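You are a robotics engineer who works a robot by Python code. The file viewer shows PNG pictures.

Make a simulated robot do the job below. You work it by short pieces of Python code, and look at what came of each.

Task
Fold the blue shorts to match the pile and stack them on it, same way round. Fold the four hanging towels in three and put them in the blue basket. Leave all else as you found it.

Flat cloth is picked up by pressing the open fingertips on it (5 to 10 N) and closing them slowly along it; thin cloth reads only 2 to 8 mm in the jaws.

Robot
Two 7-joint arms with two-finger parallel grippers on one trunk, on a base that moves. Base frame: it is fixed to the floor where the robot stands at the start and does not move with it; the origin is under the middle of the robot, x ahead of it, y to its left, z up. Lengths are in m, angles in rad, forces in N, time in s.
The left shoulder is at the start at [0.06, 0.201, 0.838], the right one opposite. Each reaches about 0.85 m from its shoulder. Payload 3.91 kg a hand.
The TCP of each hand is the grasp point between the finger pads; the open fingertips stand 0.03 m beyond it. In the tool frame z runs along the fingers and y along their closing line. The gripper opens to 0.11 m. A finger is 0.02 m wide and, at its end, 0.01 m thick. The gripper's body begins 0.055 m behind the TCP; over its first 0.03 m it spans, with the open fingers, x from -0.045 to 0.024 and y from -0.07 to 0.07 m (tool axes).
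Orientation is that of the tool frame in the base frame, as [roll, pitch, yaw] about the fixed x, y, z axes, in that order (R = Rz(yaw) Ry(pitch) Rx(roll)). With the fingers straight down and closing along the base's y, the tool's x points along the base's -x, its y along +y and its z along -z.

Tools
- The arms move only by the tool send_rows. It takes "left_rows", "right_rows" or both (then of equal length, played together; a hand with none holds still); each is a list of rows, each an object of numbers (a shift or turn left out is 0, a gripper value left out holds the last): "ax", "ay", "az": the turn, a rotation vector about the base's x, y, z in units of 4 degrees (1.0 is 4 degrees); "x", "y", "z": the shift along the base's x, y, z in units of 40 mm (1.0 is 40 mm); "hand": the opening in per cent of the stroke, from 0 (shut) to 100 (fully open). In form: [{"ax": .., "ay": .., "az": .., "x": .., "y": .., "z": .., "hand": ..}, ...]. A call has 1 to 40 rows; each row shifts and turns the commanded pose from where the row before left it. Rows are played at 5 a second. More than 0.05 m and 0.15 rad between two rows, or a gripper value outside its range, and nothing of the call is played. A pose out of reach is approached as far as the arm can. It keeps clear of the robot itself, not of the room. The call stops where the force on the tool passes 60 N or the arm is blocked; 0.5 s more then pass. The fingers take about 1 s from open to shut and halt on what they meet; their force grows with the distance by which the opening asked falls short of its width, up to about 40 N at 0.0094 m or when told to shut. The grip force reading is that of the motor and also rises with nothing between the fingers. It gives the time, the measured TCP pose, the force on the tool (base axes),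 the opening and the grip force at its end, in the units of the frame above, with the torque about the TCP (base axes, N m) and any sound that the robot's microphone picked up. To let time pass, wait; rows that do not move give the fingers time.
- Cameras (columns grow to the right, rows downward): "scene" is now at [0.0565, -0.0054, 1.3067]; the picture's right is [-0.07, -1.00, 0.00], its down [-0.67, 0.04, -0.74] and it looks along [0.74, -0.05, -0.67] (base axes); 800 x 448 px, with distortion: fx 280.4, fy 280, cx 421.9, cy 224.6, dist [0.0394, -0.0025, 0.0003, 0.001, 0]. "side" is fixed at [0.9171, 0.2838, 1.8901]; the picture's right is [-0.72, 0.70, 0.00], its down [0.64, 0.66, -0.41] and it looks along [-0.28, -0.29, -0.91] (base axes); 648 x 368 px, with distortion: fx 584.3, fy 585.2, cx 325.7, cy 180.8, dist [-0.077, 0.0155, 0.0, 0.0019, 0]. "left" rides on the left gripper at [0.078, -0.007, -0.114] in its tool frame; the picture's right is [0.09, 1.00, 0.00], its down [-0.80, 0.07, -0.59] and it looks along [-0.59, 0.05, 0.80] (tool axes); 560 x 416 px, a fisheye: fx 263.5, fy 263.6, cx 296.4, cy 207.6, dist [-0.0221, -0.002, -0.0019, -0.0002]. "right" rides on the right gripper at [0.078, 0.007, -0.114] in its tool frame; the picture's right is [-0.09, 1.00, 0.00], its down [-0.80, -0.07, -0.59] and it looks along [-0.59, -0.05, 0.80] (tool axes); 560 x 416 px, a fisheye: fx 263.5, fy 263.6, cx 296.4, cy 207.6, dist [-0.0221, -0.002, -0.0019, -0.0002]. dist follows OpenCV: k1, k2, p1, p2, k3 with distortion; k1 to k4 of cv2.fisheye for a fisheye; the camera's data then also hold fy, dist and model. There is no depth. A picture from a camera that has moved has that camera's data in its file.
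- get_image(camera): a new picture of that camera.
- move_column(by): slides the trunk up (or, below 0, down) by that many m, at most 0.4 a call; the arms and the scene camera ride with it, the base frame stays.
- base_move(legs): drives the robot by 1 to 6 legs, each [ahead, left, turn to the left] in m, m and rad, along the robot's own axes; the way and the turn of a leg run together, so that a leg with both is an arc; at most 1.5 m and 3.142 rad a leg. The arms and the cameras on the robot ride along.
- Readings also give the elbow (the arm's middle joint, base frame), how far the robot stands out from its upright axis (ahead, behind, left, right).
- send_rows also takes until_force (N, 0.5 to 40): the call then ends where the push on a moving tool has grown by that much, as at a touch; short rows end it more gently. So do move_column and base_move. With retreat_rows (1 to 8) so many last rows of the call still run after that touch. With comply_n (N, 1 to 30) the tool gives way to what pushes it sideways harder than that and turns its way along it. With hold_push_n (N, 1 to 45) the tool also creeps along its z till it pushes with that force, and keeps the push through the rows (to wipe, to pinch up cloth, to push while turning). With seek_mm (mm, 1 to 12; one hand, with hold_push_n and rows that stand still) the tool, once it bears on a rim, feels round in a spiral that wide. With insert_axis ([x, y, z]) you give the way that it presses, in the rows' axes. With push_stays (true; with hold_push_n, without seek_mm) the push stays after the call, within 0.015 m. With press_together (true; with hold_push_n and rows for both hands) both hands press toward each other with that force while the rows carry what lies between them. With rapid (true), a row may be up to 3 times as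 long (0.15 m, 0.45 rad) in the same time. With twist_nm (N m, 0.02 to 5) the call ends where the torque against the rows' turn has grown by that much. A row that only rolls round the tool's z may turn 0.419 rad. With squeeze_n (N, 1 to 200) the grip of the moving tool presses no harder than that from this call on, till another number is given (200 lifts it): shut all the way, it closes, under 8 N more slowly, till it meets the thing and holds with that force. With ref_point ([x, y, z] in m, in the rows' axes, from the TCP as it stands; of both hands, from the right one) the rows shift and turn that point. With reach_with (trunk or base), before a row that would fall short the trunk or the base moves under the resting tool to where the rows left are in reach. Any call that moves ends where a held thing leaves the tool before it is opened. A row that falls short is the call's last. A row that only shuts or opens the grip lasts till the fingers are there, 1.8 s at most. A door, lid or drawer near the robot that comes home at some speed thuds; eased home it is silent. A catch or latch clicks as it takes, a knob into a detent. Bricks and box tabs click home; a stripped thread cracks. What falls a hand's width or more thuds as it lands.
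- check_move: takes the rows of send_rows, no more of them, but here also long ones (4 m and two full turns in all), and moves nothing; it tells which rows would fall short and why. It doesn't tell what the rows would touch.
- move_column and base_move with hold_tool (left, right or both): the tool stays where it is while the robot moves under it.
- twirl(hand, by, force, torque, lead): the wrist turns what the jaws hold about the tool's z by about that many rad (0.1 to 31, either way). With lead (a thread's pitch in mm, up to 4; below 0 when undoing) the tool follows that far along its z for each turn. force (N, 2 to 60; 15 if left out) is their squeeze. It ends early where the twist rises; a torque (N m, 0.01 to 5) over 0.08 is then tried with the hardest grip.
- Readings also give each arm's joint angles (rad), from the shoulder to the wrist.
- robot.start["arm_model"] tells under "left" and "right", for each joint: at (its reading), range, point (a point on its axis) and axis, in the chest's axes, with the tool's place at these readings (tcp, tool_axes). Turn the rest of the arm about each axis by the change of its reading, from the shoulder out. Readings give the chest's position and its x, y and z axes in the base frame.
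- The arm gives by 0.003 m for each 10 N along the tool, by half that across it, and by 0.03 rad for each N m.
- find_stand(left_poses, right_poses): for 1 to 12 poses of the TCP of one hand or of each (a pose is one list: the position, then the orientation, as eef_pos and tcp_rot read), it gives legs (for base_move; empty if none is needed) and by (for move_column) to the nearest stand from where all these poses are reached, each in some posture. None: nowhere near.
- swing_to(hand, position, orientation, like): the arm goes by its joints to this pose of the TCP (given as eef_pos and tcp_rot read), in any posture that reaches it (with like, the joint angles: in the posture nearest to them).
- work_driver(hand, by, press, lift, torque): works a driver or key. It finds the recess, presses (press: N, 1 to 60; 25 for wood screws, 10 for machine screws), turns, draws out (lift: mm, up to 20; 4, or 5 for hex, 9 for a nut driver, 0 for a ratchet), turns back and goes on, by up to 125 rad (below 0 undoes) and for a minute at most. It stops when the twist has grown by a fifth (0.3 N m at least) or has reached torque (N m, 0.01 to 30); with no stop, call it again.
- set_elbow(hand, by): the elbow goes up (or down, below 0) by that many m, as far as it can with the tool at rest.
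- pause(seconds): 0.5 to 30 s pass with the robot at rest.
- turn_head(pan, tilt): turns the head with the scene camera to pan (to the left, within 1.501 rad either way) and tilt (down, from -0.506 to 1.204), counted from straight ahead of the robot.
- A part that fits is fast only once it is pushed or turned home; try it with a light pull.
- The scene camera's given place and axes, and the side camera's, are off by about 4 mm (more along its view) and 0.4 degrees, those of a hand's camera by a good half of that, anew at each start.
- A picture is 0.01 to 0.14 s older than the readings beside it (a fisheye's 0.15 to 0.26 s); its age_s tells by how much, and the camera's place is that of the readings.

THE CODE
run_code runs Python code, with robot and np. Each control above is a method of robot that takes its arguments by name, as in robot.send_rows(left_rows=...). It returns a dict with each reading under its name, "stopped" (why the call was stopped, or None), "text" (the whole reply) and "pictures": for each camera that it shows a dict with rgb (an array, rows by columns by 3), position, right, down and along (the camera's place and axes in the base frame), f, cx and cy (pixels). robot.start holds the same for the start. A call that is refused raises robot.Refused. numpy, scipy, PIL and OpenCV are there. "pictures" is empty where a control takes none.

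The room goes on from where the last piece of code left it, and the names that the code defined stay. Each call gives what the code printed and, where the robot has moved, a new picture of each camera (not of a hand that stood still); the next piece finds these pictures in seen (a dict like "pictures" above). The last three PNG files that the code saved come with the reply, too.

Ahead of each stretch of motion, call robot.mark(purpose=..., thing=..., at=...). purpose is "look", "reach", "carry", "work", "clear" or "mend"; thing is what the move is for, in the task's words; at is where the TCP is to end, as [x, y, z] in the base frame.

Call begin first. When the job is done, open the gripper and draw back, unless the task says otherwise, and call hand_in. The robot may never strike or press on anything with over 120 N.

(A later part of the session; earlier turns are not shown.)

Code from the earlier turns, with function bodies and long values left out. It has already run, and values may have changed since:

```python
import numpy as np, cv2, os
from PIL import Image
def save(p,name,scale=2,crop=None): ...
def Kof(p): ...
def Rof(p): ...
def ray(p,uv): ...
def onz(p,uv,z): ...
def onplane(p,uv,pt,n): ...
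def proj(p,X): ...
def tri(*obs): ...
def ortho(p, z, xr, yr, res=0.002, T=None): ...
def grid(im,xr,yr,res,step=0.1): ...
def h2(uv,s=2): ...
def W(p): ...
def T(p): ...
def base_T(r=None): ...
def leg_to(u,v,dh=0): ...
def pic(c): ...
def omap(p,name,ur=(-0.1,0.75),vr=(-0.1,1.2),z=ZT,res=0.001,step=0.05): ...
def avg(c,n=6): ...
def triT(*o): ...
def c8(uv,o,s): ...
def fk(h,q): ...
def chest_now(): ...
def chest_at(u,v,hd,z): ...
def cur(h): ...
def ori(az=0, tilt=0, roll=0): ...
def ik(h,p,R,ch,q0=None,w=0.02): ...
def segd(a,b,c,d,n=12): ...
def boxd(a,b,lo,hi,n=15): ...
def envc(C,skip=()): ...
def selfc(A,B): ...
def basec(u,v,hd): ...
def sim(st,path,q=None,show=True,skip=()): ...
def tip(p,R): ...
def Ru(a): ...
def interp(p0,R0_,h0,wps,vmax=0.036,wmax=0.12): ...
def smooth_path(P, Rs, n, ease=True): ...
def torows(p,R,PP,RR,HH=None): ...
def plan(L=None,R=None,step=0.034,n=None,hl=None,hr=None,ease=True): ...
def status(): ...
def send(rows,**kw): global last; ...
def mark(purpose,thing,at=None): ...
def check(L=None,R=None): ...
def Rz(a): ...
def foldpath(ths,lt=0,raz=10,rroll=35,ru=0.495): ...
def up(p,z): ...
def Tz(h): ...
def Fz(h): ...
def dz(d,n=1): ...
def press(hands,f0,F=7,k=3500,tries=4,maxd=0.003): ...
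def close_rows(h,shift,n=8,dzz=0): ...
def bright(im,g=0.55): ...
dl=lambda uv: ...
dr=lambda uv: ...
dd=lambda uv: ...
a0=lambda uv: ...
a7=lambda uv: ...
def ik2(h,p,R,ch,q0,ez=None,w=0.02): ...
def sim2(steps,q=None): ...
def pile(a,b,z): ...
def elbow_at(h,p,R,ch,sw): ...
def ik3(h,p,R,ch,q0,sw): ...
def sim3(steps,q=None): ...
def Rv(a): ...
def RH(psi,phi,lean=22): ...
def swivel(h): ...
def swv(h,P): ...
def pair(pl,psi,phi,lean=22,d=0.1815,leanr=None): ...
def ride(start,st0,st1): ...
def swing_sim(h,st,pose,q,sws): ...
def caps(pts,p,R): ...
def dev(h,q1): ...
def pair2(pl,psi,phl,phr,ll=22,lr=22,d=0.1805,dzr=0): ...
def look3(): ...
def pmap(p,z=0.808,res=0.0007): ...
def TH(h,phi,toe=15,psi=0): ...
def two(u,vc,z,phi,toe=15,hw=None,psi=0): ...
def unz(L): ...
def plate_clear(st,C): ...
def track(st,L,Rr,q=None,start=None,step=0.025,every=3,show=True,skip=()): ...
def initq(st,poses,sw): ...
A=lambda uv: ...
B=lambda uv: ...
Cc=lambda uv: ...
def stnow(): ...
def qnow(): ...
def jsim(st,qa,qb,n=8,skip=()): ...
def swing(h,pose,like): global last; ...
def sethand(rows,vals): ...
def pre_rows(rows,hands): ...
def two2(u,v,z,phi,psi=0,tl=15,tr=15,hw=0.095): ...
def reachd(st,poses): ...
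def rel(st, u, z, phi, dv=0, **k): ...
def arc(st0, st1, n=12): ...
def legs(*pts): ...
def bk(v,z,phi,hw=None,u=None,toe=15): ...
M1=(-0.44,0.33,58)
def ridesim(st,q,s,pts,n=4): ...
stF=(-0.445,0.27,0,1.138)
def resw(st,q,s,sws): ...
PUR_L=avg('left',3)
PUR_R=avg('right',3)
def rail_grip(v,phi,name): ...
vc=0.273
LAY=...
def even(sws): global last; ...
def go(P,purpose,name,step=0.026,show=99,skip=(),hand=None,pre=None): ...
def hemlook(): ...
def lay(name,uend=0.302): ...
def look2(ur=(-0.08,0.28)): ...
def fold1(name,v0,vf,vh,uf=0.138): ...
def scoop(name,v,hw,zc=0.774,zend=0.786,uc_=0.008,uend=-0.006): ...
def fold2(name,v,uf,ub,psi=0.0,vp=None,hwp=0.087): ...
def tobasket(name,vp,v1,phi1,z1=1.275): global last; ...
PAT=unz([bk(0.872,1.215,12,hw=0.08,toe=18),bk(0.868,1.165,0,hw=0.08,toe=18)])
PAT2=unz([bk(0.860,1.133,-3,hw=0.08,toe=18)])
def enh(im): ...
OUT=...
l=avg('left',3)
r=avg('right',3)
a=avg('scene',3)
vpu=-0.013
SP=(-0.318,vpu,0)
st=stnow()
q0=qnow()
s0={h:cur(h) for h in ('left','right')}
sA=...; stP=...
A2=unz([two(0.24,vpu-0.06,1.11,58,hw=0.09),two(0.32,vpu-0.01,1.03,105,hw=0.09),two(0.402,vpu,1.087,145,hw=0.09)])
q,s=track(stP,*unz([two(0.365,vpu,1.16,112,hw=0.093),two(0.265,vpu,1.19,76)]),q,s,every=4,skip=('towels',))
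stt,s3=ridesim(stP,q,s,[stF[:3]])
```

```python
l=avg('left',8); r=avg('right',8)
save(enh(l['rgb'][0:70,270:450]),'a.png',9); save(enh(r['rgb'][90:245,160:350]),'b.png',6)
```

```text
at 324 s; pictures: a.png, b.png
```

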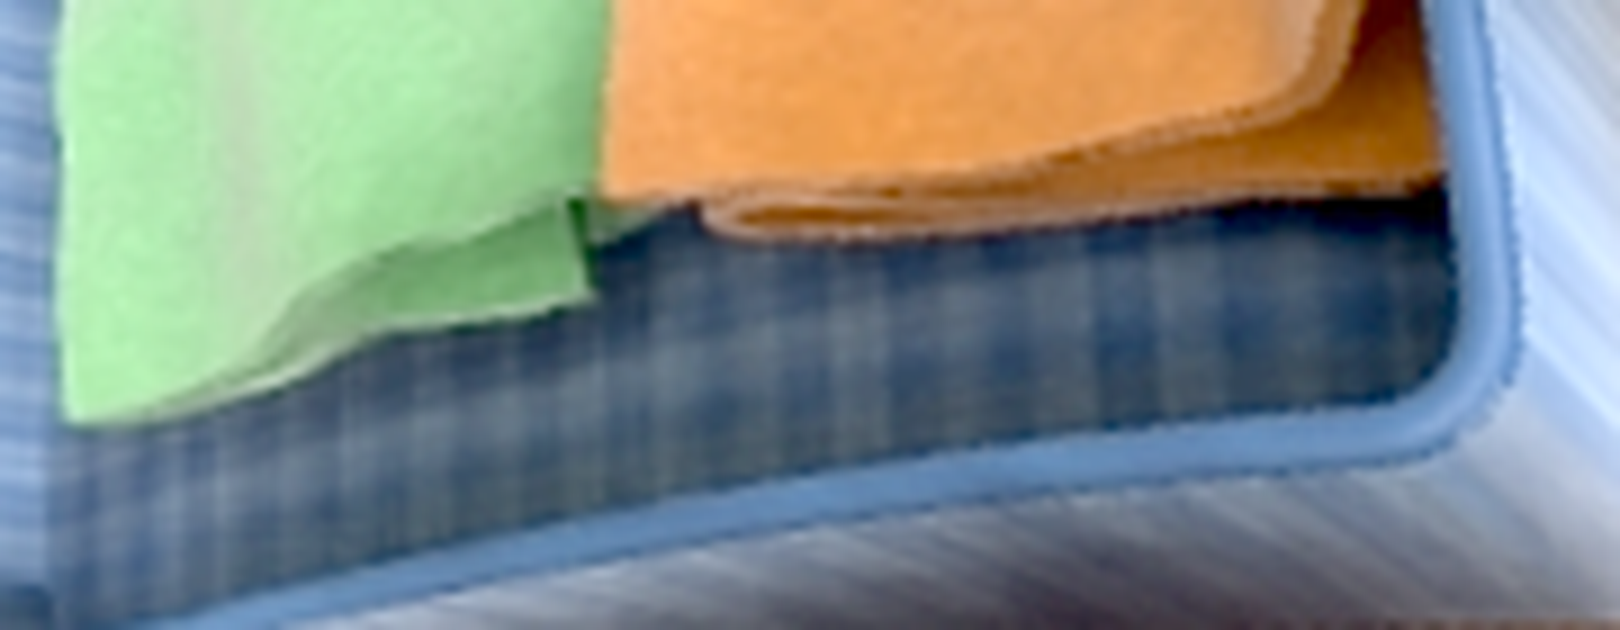

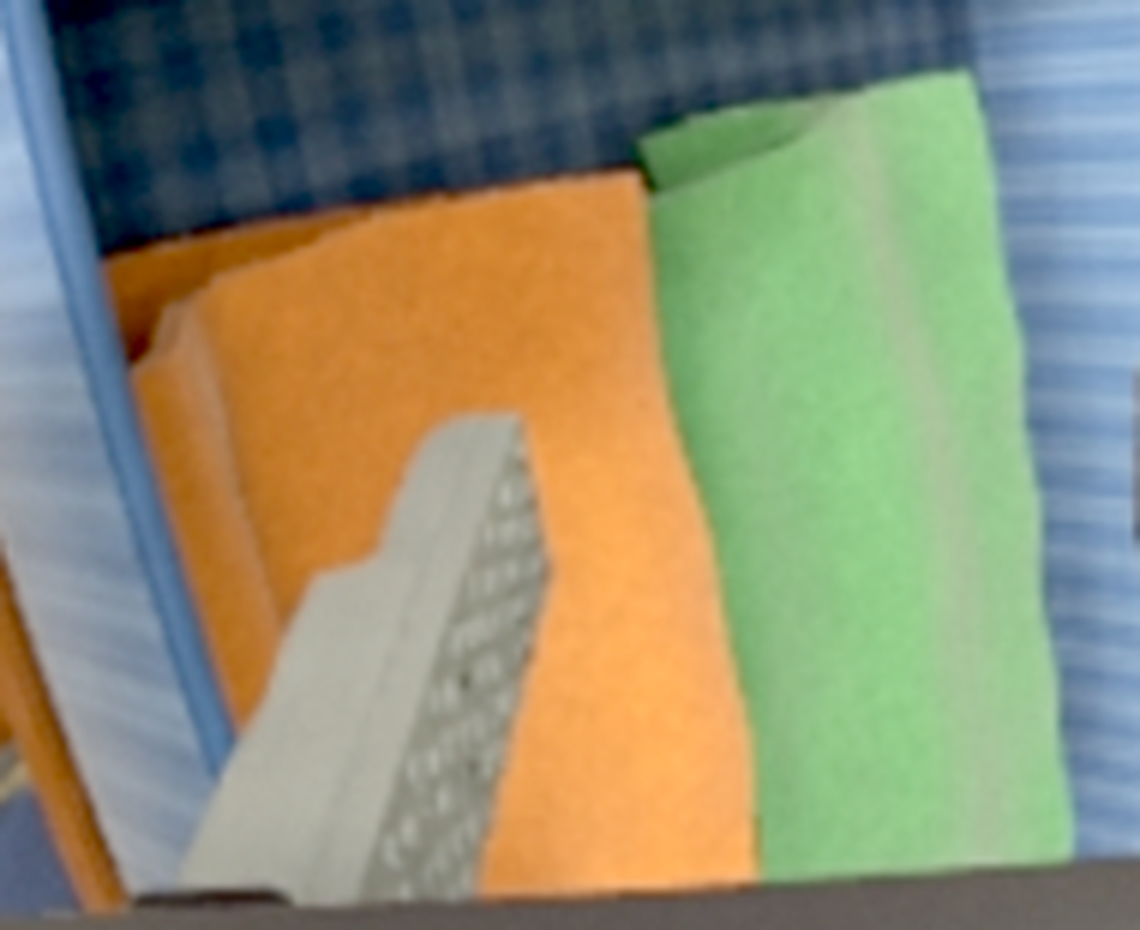

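```python
pts=[(-0.445,0.33,60),(-0.38,0.06,8),SP]
ridesim(stnow(),qnow(),{h:cur(h) for h in ('left','right')},pts)
mark('reach','purple towel',[0.40,vpu+0.09,1.07])
last=robot.base_move(legs=legs(*pts)); status()
SC_P=avg('scene',3)
go(A2,'reach','purple towel',step=0.038,show=6)
PLp=avg('left',3); PRp=avg('right',3)
save(np.hstack([bright(PLp['rgb'][0:250,200:400],0.7),bright(PRp['rgb'][0:250,200:400],0.7)]),'a.png',4)
```

```text
ride worst (0.074, 'sh', 'whitecloths', 'left') base [0.053 0.026 0.038] tips [array([ 0.136, -0.032,  1.261]), array([ 0.148, -0.211,  1.26 ])]
t=329.1 stopped=None base=[-0.304 -0.021  1.433] chestz=1.137
 left tip=[ 0.1503 -0.0328  1.2603] dir=[ 0.78 -0.19 -0.6 ] F=[ 2.2  1.3 -2.1] open=0.0608 grip=0.1 q=[ 0.11  0.35  1.2   1.89  1.78 -1.05 -0.09] elbow=[-0.14  0.3   1.43] env=(0.266, 'fing', 'towels')
 right tip=[ 0.1673 -0.2114  1.2596] dir=[ 0.73  0.33 -0.59] F=[ 0.7  1.6 -2. ] open=0.0608 grip=0.2 q=[ 1.78  0.44  2.25  1.98  2.31 -0.73 -1.12] elbow=[-0.27 -0.46  1.38] env=(0.248, 'fing', 'towels')
 self=(0.049, 'cam', 'cam') []
l e0.000 q[ 0.2  0.5  1.1  2.   1.5 -0.9  0.1] sw43 elz1.41 (0.227, 'fing', 'towels') | r e0.000 q[ 1.7  0.2  1.9  2.1  2.3 -0.3 -1. ] sw37 elz1.43 (0.217, 'fing', 'towels') | (0.048, 'cam', 'cam')
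l e0.000 q[ 0.4  0.8  1.   2.1  0.7 -0.9  0.4] sw54 elz1.34 (0.165, 'fing', 'towels') | r e0.000 q[ 0.9  0.8  1.3  2.2  0.6 -0.8  0.1] sw67 elz1.28 (0.164, 'fing', 'towels') | (0.049, 'cam', 'cam')
l e0.000 q[ 0.5  1.2  0.8  2.  -0.3 -1.2  0.6] sw65 elz1.19 (0.14, 'fing', 'towels') | r e0.000 q[ 0.9  1.4  1.   2.1 -0.4 -1.   0.2] sw87 elz1.09 (0.14, 'fing', 'towels') | (0.049, 'cam', 'cam')
l e0.000 q[ 0.5  1.5  0.6  1.6 -0.9 -1.4  0.8] sw64 elz1.12 (0.101, 'fing', 'towels') | r e0.000 q[ 0.8  1.7  1.   1.7 -1.2 -1.1  0.6] sw91 elz1.02 (0.1, 'fing', 'towels') | (0.05, 'cam', 'cam')
l e0.000 q[ 0.3  1.6  0.6  1.  -1.2 -1.5  1.1] sw61 elz1.08 (0.027, 'fing', 'towels') | r e0.000 q[ 0.5  1.7  1.   1.  -1.6 -1.3  1. ] sw85 elz1.03 (0.027, 'fing', 'towels') | (0.05, 'cam', 'cam')
   WORST env (0.027, 'fing', 'towels', 'left') self (0.048, 'cam', 'cam') plate 0.152 err 0.000 joint margin 0.31
every row is in reach
t=334.4 stopped=None base=[-0.304 -0.021  1.433] chestz=1.136
 left tip=[0.4021 0.0774 1.0868] dir=[ 0.56 -0.26  0.79] F=[ 5.1 -3.5  0.9] open=0.0608 grip=0.1 q=[ 0.35  1.62  0.61  0.99 -1.23 -1.53  1.06] elbow=[0.06 0.29 1.08] env=(0.027, 'fing', 'towels')
 right tip=[ 0.4019 -0.1033  1.0869] dir=[0.56 0.26 0.79] F=[ 2.8  4.2 -4. ] open=0.0608 grip=0.1 q=[ 0.52  1.74  0.96  1.04 -1.55 -1.34  0.96] elbow=[ 0.05 -0.35  1.03] env=(0.027, 'fing', 'towels')
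 self=(0.051, 'cam', 'cam') ["left joints allow a turn about the tool's z of: [4.189, -1.92]", "right joints allow a turn about the tool's z of: [1.92, -3.84]"]
at 334 s; pictures: scene, right, left, side, a.png
```

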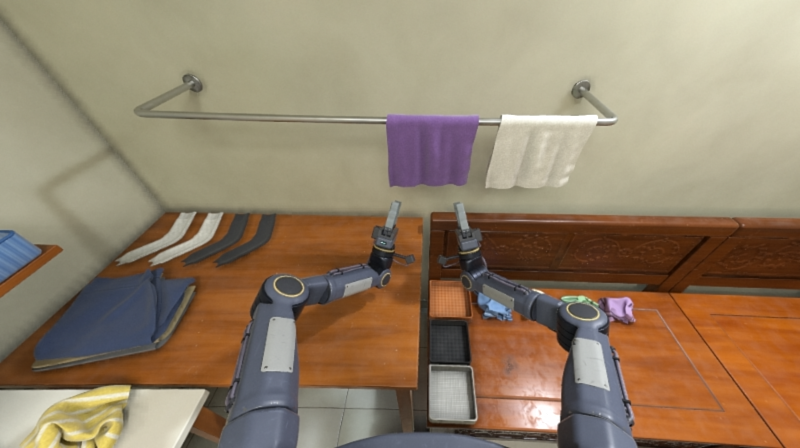

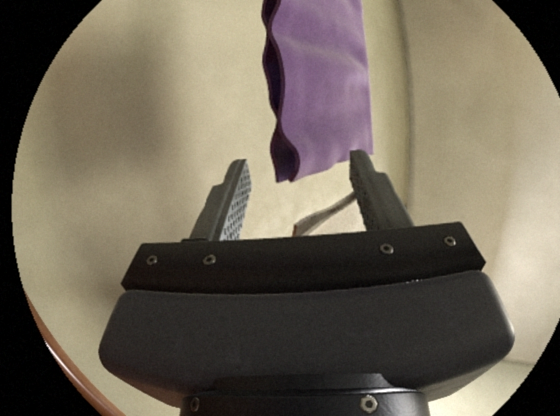

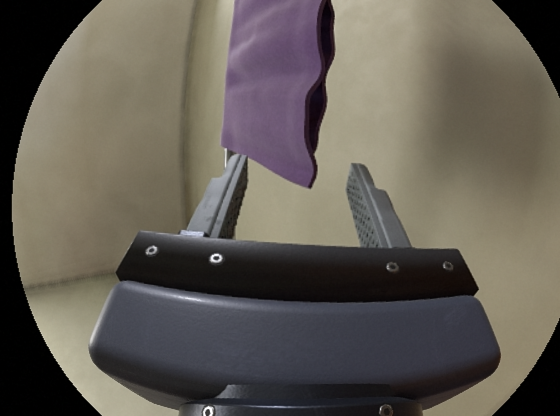

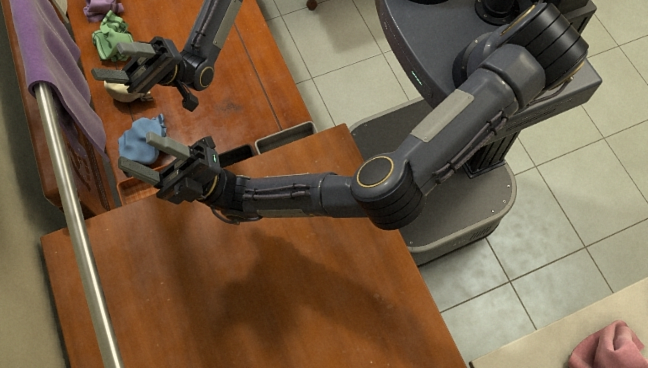

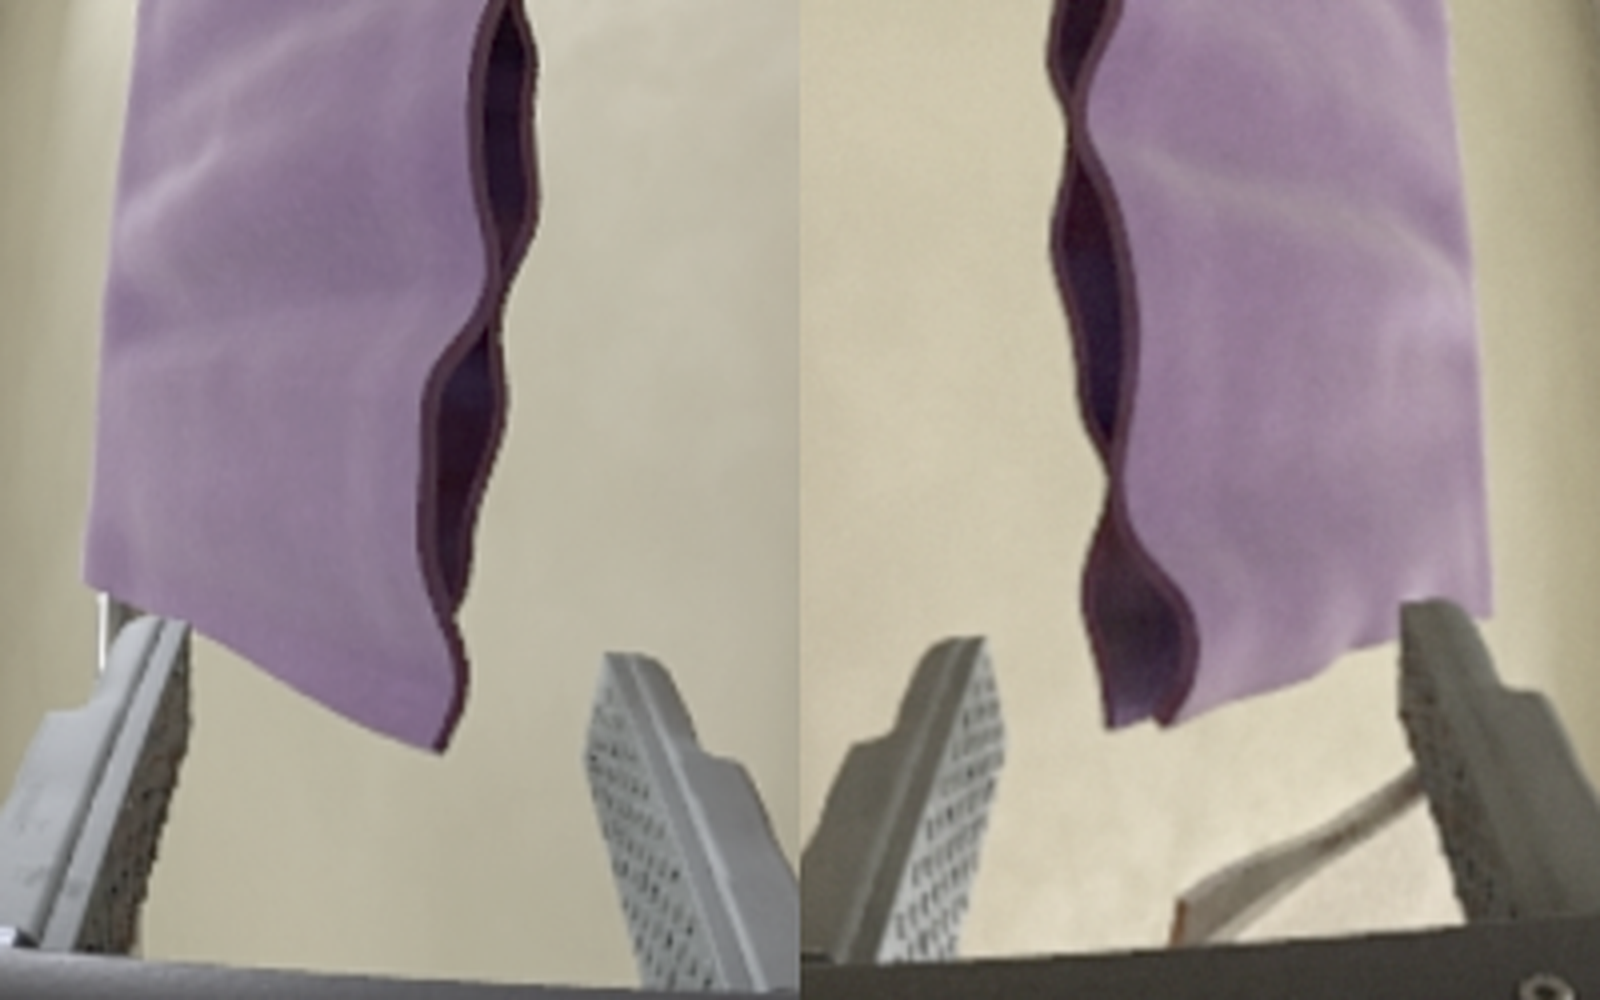

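```python
a=avg('scene',3)
print('FL',triT((PLp,c8((440,752),(200,0),4)),(PUR_R,(287,96.5)),(PUR_L,(312,47))))
print('FR',triT((PRp,c8((368,725),(200,0),4)),(a,(467,184))))
print('BR',T(onz(PRp,c8((308,728),(200,0),4),1.144)))
for z in (1.115,1.12,1.125):
    print(z,T(onz(PLp,c8((440,752),(200,0),4),z)),T(onz(PRp,c8((368,725),(200,0),4),z)), T(onz(PLp,c8((450,620),(200,0),4),z)),T(onz(PRp,c8((385,610),(200,0),4),z)))
save(a,'a.png',5,(370,100,620,210))
```

```text
FL (array([0.4373, 0.1005, 1.1141]), [0.0008, 0.0024, 0.0027])
FR (array([ 0.4394, -0.1298,  1.128 ]), [0.0052, 0.0052])
BR [ 0.4719 -0.1327  1.144 ]
1.115 [0.4389 0.1016 1.115 ] [ 0.4296 -0.12    1.115 ] [0.4377 0.0743 1.115 ] [ 0.423  -0.0969  1.115 ]
1.12 [0.4433 0.1036 1.12  ] [ 0.4337 -0.1218  1.12  ] [0.442  0.0754 1.12  ] [ 0.4268 -0.0979  1.12  ]
1.125 [0.4476 0.1056 1.125 ] [ 0.4377 -0.1235  1.125 ] [0.4464 0.0765 1.125 ] [ 0.4306 -0.099   1.125 ]
at 334 s; pictures: a.png
```

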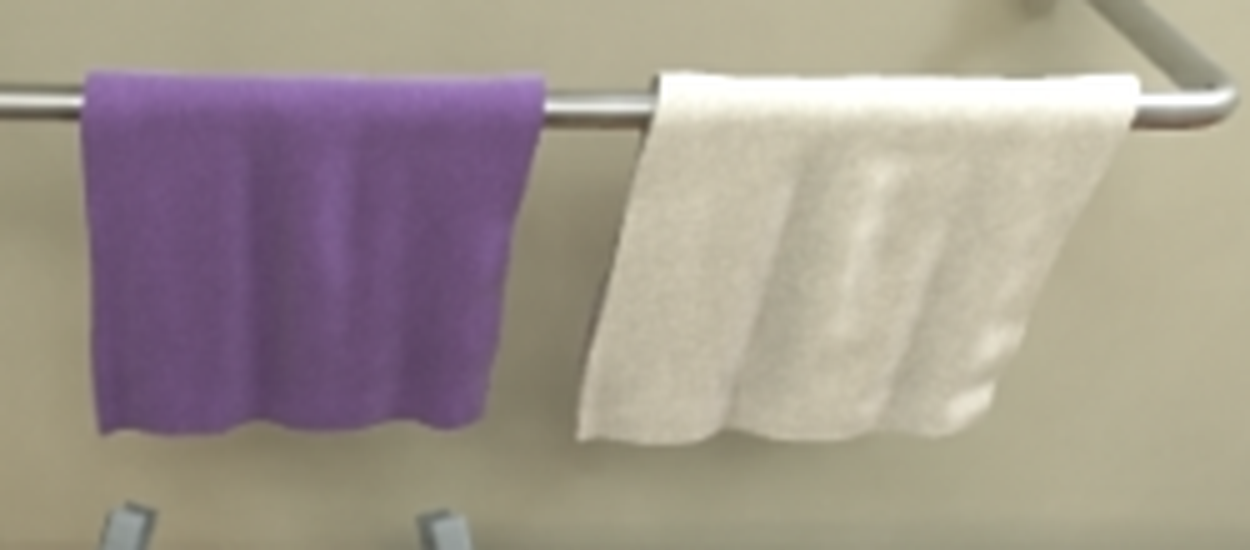

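```python
def rail_grip(v,phi,name,zl=1.138,zr=1.138,ul=0.437,ur=0.437):
    GL=two(ul,v,zl,phi,hw=0.09)[0]; GR=two(ur,v,zr,phi,hw=0.09)[1]
    mark('reach',name,GL[0])
    send(plan([GL],[GR],step=0.016))
    send({h+'_rows':[dict(hand=x) for x in (42,29,16,4,0,0)] for h in ('left','right')}); status()
vpu=-0.012
rail_grip(vpu,145,'purple towel',1.136,1.141,0.438,0.434)
if all(0.002<last[h+'_opening']<0.0045 for h in ('left','right')):
    go(unz([two(0.365,vpu,1.16,112,hw=0.093),two(0.27,vpu,1.19,78)]),'work','purple towel',step=0.028,skip=('towels',))
```

```text
t=344.1 stopped=None base=[-0.304 -0.021  1.433] chestz=1.138
 left tip=[0.438  0.0776 1.1357] dir=[ 0.55 -0.26  0.79] F=[ 5.  -3.1  1. ] open=0.0029 grip=40.2 q=[ 0.28  1.57  0.64  0.88 -1.19 -1.43  1.13] elbow=[0.07 0.28 1.11] env=(-0.012, 'fing', 'towels')
 right tip=[ 0.4339 -0.103   1.1406] dir=[0.55 0.26 0.79] F=[ 2.1  4.2 -3.4] open=0.0029 grip=40.1 q=[ 0.45  1.67  1.02  0.97 -1.52 -1.25  1.01] elbow=[ 0.06 -0.34  1.06] env=(-0.012, 'fing', 'towels')
 self=(0.051, 'cam', 'cam') ["left joints allow a turn about the tool's z of: [4.712, -1.745]", "right joints allow a turn about the tool's z of: [1.92, -4.014]"]
l e0.000 q[ 0.5  0.5  0.9  2.1  0.4 -0.7  0.7] sw41 elz1.40 (0.386, 'sh', 'whitecloths') | r e0.000 q[ 0.8  0.8  1.3  2.2  0.6 -0.9  0.2] sw65 elz1.31 (0.407, 'fing', 'wallB') | (0.063, 'cam', 'cam')
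   WORST env (0.244, 'fing', 'wallB', 'left') self (0.051, 'cam', 'cam') plate 0.204 err 0.000 joint margin 0.42
every row is in reach
t=347.5 stopped=None base=[-0.304 -0.021  1.433] chestz=1.138
 left tip=[0.2702 0.0843 1.19  ] dir=[ 0.95 -0.26 -0.2 ] F=[ 3.3  0.3 -2.1] open=0.0029 grip=40.0 q=[ 0.52  0.49  0.93  2.13  0.37 -0.68  0.64] elbow=[-0.12  0.36  1.39] env=(0.147, 'fing', 'towels')
 right tip=[ 0.2699 -0.108   1.1906] dir=[ 0.94  0.26 -0.2 ] F=[ 1.   2.6 -2.3] open=0.0029 grip=40.1 q=[ 0.77  0.85  1.41  2.15  0.57 -0.96  0.1 ] elbow=[-0.05 -0.46  1.29] env=(0.148, 'fing', 'towels')
 self=(0.063, 'cam', 'cam') ["left joints allow a turn about the tool's z of: [6.283, -4.189]", "right joints allow a turn about the tool's z of: [4.189, -6.283]"]
at 348 s; pictures: scene, right, left, side
```

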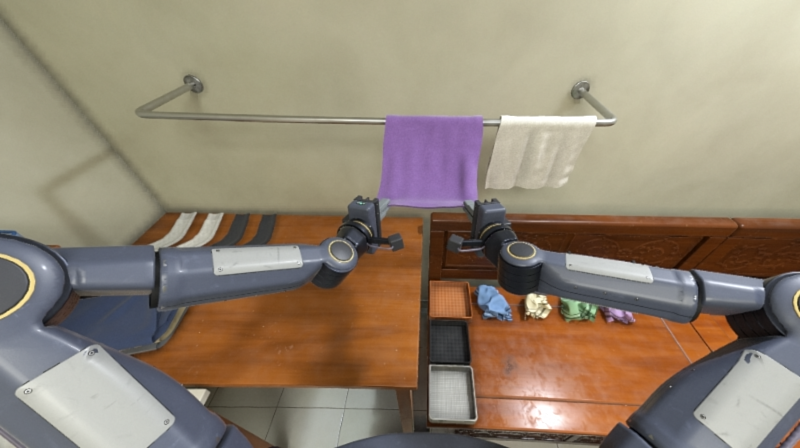

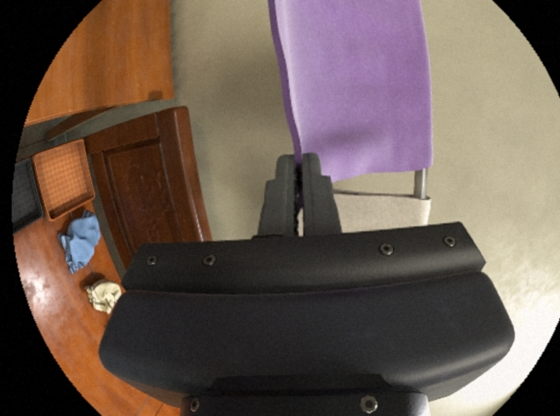

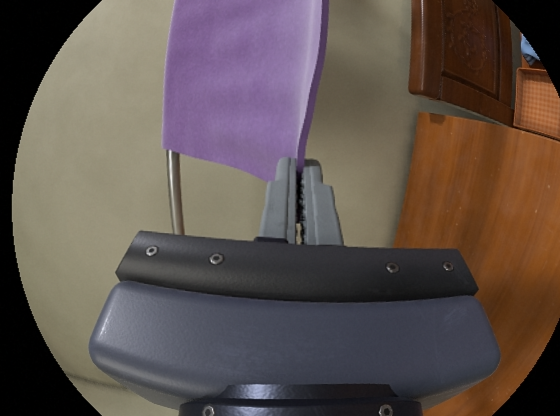

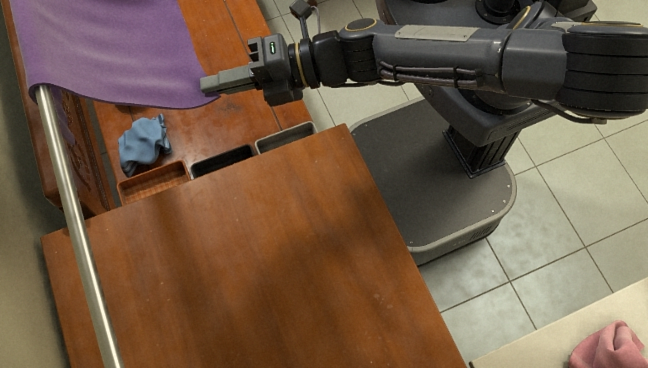

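```python
mark('carry','purple towel',[-0.01,0.37,1.14])
last=robot.base_move(legs=legs((-0.385,0.01,1),stF[:3])); status()
even({'left':52,'right':55})
a=pic('scene'); save(a,'b.png',4,(300,150,550,350))
q3,_=track(stnow(),*LAY,every=12)
if track.ok: lay('purple towel',uend=0.306)
```

```text
t=350.5 stopped=None base=[-0.452  0.264 -0.172] chestz=1.138
 left tip=[0.1318 0.3609 1.1907] dir=[ 0.94 -0.28 -0.2 ] F=[ 3.2  0.4 -2.1] open=0.0029 grip=39.8 q=[ 0.52  0.48  0.93  2.13  0.37 -0.68  0.64] elbow=[-0.25  0.65  1.39] env=(0.134, 'sh', 'whitecloths')
 right tip=[0.1272 0.1686 1.1906] dir=[ 0.95  0.24 -0.2 ] F=[ 1.   2.  -2.3] open=0.0029 grip=39.9 q=[ 0.77  0.85  1.41  2.15  0.57 -0.96  0.11] elbow=[-0.21 -0.18  1.29] env=(0.29, 'fing', 'towels')
 self=(0.063, 'cam', 'cam') []
left by -0.030 52.2 None
right by 0.065 54.9 None
l e0.000 q[ 0.6  0.3  1.   2.1  1.2 -0.4  0.1] sw36 elz1.43 (0.137, 'sh', 'whitecloths') | r e0.000 q[ 0.6  0.4  1.2  2.1  1.3 -0.6  0. ] sw43 elz1.41 (0.339, 'fing', 'towels') | (0.063, 'cam', 'cam')
l e0.000 q[ 0.6  0.6  1.2  1.8  2.3 -1.1 -0.8] sw56 elz1.37 (0.137, 'sh', 'whitecloths') | r e0.000 q[ 0.6  0.7  1.3  1.8  2.2 -1.2 -0.6] sw62 elz1.35 (0.359, 'body', 'towels') | (0.063, 'cam', 'cam')
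l e0.000 q[ 0.3  1.3  0.9  0.9  2.  -1.  -1.2] sw69 elz1.18 (0.128, 'body', 'towels') | r e0.000 q[ 0.2  1.4  1.   0.8  1.9 -1.  -1.1] sw74 elz1.17 (0.128, 'body', 'towels') | (0.063, 'cam', 'cam')
l e0.000 q[ 0.8  1.5  0.9  1.8  0.2 -0.8  0.1] sw82 elz1.06 (0.072, 'up', 'shelf') | r e0.000 q[ 0.8  1.6  0.9  1.8  0.2 -0.8  0. ] sw85 elz1.05 (0.326, 'cam', 'whitecloths') | (0.063, 'cam', 'cam')
   WORST env (0.072, 'up', 'shelf', 'left') self (0.063, 'cam', 'cam') plate 0.178 err 0.000 joint margin 0.43
l e0.000 q[ 0.7  0.5  1.3  1.9  2.4 -1.1 -0.8] sw53 elz1.38 (0.137, 'sh', 'whitecloths') | r e0.000 q[ 0.6  0.6  1.3  1.9  2.3 -1.2 -0.6] sw60 elz1.36 (0.382, 'body', 'towels') | (0.063, 'cam', 'cam')
   WORST env (0.137, 'sh', 'whitecloths', 'left') self (0.063, 'cam', 'cam') plate 0.258 err 0.000 joint margin 0.42
every row is in reach
t=358.2 stopped=None base=[-0.452  0.264 -0.172] chestz=1.138
 left tip=[-0.0154  0.3696  1.1174] dir=[ 0.2  -0.26 -0.94] F=[ 0.1  0.8 -0.4] open=0.0029 grip=39.6 q=[ 0.6   0.39  1.14  1.88  2.53 -1.02 -0.84] elbow=[-0.28  0.64  1.41] env=(0.134, 'sh', 'whitecloths')
 right tip=[-0.0157  0.1762  1.1168] dir=[ 0.2   0.26 -0.94] F=[ 0.6  0.6 -1. ] open=0.0029 grip=40.4 q=[ 0.63  0.48  1.26  1.88  2.4  -1.08 -0.72] elbow=[-0.26 -0.12  1.39] env=(0.383, 'body', 'towels')
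 self=(0.064, 'cam', 'cam') ["left joints allow a turn about the tool's z of: [2.618, -4.014]", "right joints allow a turn about the tool's z of: [4.014, -2.618]"]
l e0.000 q[ 0.2  1.4  0.8  0.7  2.1 -0.9 -1.3] sw64 elz1.16 (0.13, 'body', 'towels') | r e0.000 q[ 0.2  1.5  0.9  0.7  2.  -0.9 -1.2] sw70 elz1.15 (0.13, 'body', 'towels') | (0.063, 'cam', 'cam')
   WORST env (0.13, 'body', 'towels', 'left') self (0.063, 'cam', 'cam') plate 0.254 err 0.000 joint margin 0.40
every row is in reach
t=363.3 stopped=None base=[-0.452  0.264 -0.172] chestz=1.138
 left tip=[0.3062 0.369  0.8839] dir=[ 0.39 -0.25 -0.88] F=[ 0.5  1.3 -1. ] open=0.0029 grip=40.0 q=[ 0.22  1.4   0.78  0.78  2.04 -0.84 -1.22] elbow=[-0.06  0.56  1.17] env=(0.13, 'body', 'towels')
 right tip=[0.3058 0.1774 0.8849] dir=[ 0.39  0.26 -0.89] F=[ 0.   0.5 -1. ] open=0.0029 grip=39.9 q=[ 0.22  1.42  0.86  0.78  1.95 -0.88 -1.18] elbow=[-0.06 -0.02  1.16] env=(0.13, 'body', 'towels')
 self=(0.06, 'cam', 'cam') ["left joints allow a turn about the tool's z of: [1.745, -4.538]", "right joints allow a turn about the tool's z of: [4.363, -1.745]"]
at 363 s; pictures: scene, right, left, side, b.png, a.png
```

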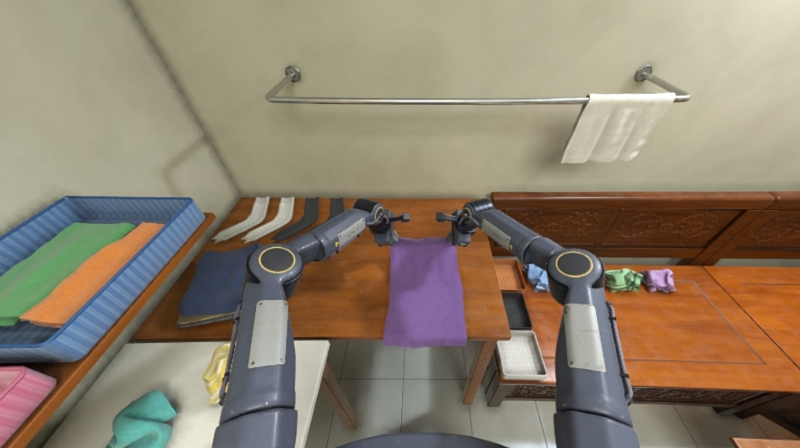

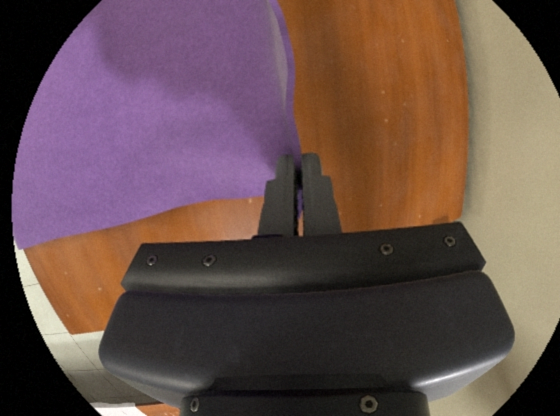

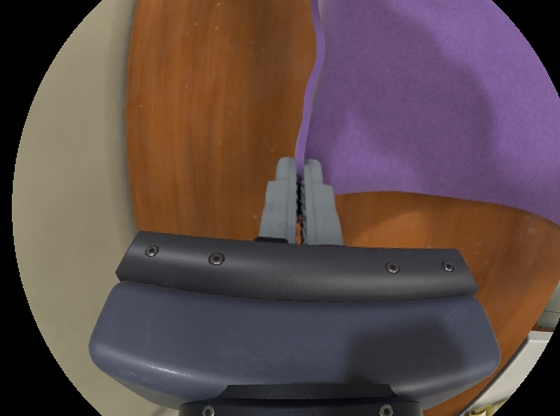

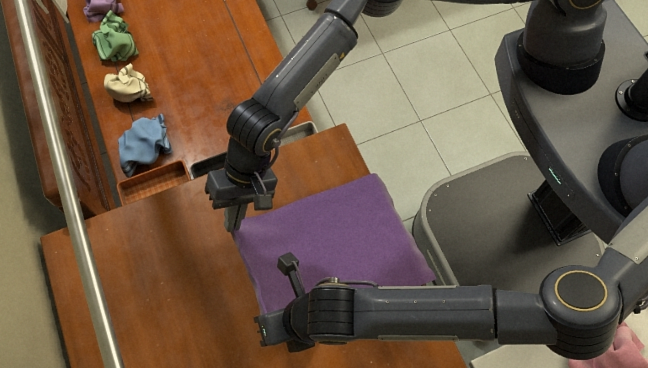

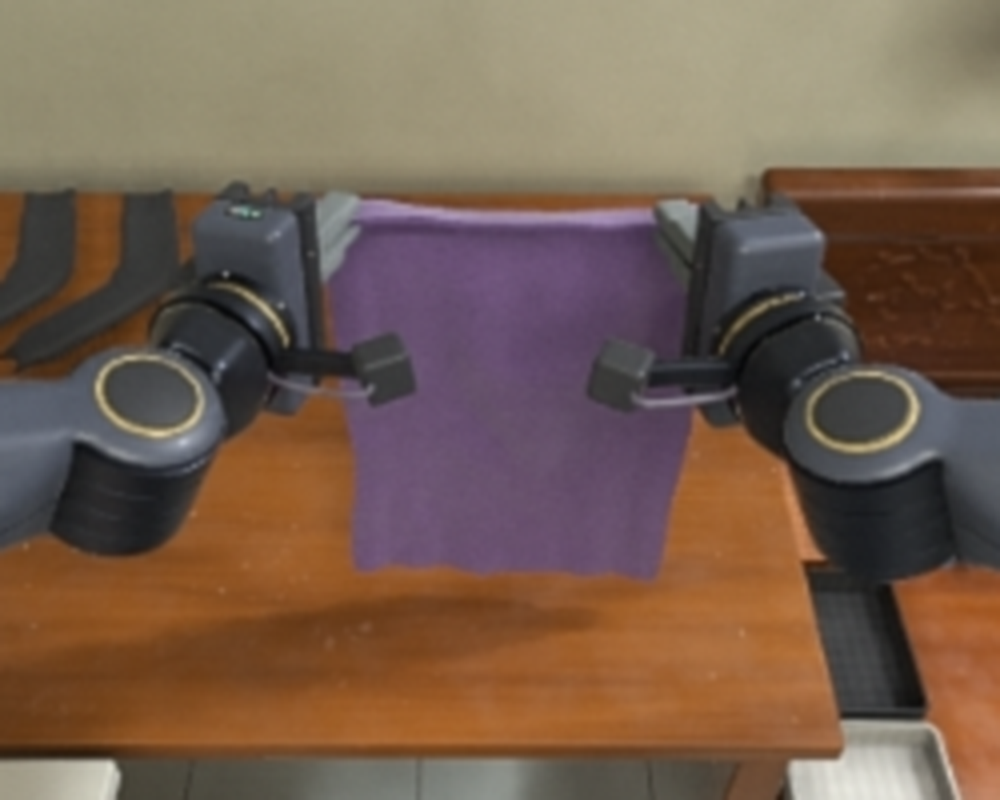

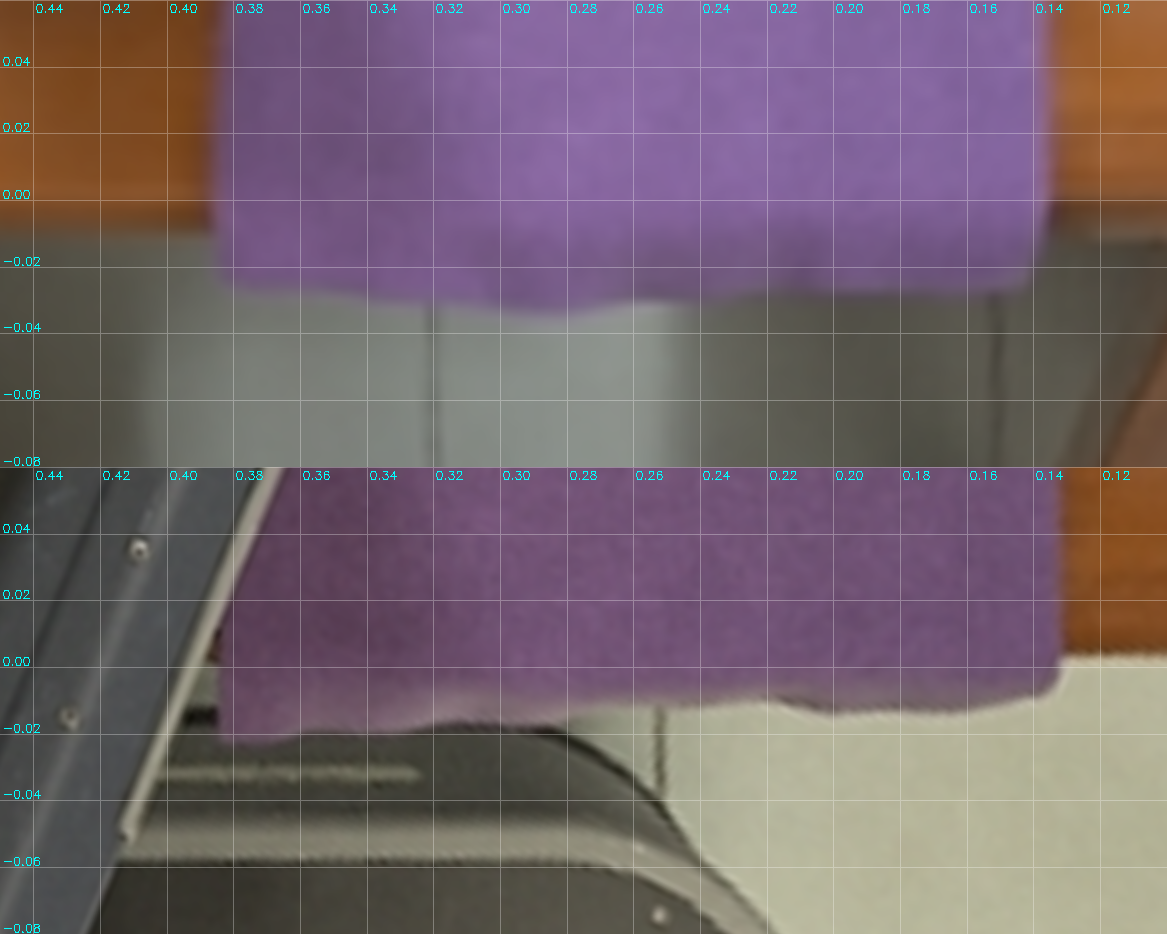

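```python
d=avg('side',3); a=avg('scene',3)
Image.fromarray(np.hstack([omap(a,None,(-0.05,0.42),(0.08,0.44),z=0.783,res=0.0005),omap(d,None,(-0.05,0.42),(0.08,0.44),z=0.783,res=0.0005)])).save('a.png')
```

```text
at 363 s; pictures: a.png
```

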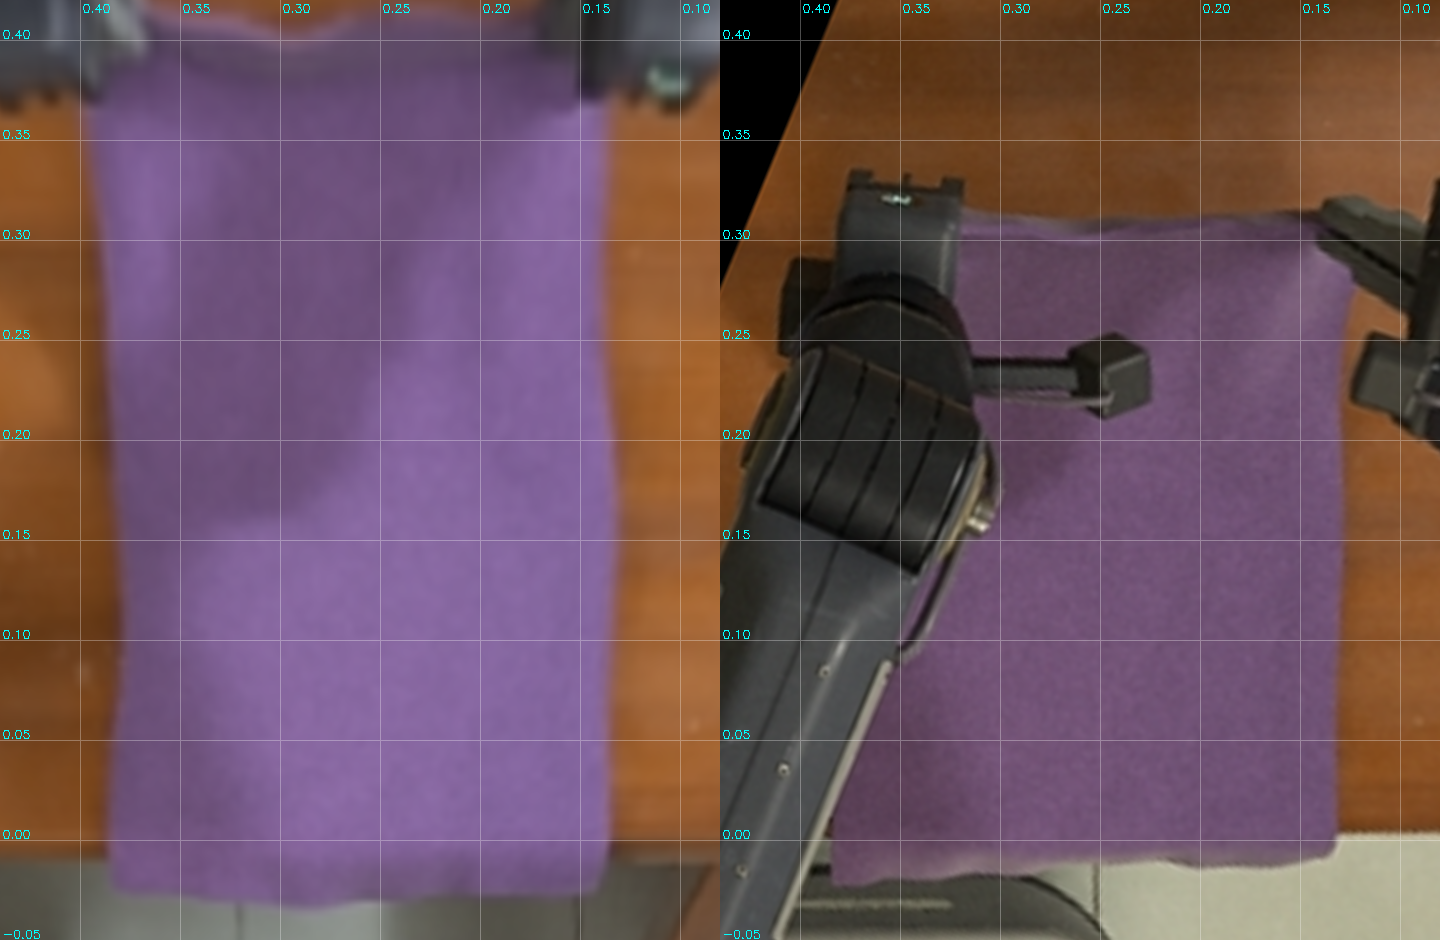

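```python
fold1('purple towel',vc,0.265,0.27,uf=0.137); look2()
```

```text
l e0.000 q[ 0.7  1.5  0.8  1.8  0.2 -0.7  0.2] sw77 elz1.08 (0.082, 'up', 'shelf') | r e0.000 q[ 0.7  1.5  0.8  1.8  0.2 -0.8  0.1] sw80 elz1.07 (0.334, 'cam', 'whitecloths') | (0.063, 'cam', 'cam')
   WORST env (0.082, 'up', 'shelf', 'left') self (0.061, 'cam', 'cam') plate 0.184 err 0.000 joint margin 0.52
every row is in reach
t=366.9 stopped=None base=[-0.452  0.264 -0.172] chestz=1.137
 left tip=[0.1366 0.3615 0.8035] dir=[ 0.74 -0.26 -0.62] F=[ 2.1  0.8 -2. ] open=0.0029 grip=40.1 q=[ 0.63  1.41  0.67  1.83  0.16 -0.75  0.39] elbow=[-0.12  0.67  1.12] env=(0.093, 'up', 'bN')
 right tip=[0.1377 0.168  0.8023] dir=[ 0.74  0.26 -0.62] F=[ 0.6  1.3 -1.9] open=0.0029 grip=39.9 q=[ 0.71  1.46  0.75  1.82  0.18 -0.75  0.26] elbow=[-0.13 -0.15  1.1 ] env=(0.335, 'cam', 'whitecloths')
 self=(0.064, 'cam', 'cam') ["left joints allow a turn about the tool's z of: [6.109, -3.665]", "right joints allow a turn about the tool's z of: [3.665, -6.109]"]
l e0.000 q[ 0.9  1.6  0.5  2.2 -0.3 -1.2  0.5] sw76 elz1.06 (0.061, 'up', 'shelf') | r e0.000 q[ 0.9  1.6  0.6  2.2 -0.3 -1.2  0.4] sw84 elz1.03 (0.324, 'cam', 'whitecloths') | (0.063, 'cam', 'cam')
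   WORST env (0.056, 'up', 'shelf', 'left') self (0.063, 'cam', 'cam') plate 0.024 err 0.000 joint margin 0.36
every row is in reach
t=370.5 stopped=None base=[-0.452  0.264 -0.172] chestz=1.138
 left tip=[-0.0214  0.3667  0.7954] dir=[ 0.79 -0.26 -0.55] F=[ 2.7  1.1 -2. ] open=0.0547 grip=0.1 q=[ 0.86  1.56  0.48  2.25 -0.3  -1.21  0.46] elbow=[-0.17  0.71  1.05] env=(0.061, 'up', 'shelf')
 right tip=[-0.0221  0.1738  0.7953] dir=[ 0.79  0.26 -0.55] F=[ 0.6  1.3 -1.8] open=0.0551 grip=0.0 q=[ 0.92  1.62  0.53  2.25 -0.3  -1.21  0.36] elbow=[-0.18 -0.18  1.03] env=(0.323, 'cam', 'whitecloths')
 self=(0.063, 'cam', 'cam') ["left joints allow a turn about the tool's z of: [5.76, -1.047]", "right joints allow a turn about the tool's z of: [0.698, -5.585]"]
at 371 s; pictures: scene, right, left, side, a.png
```

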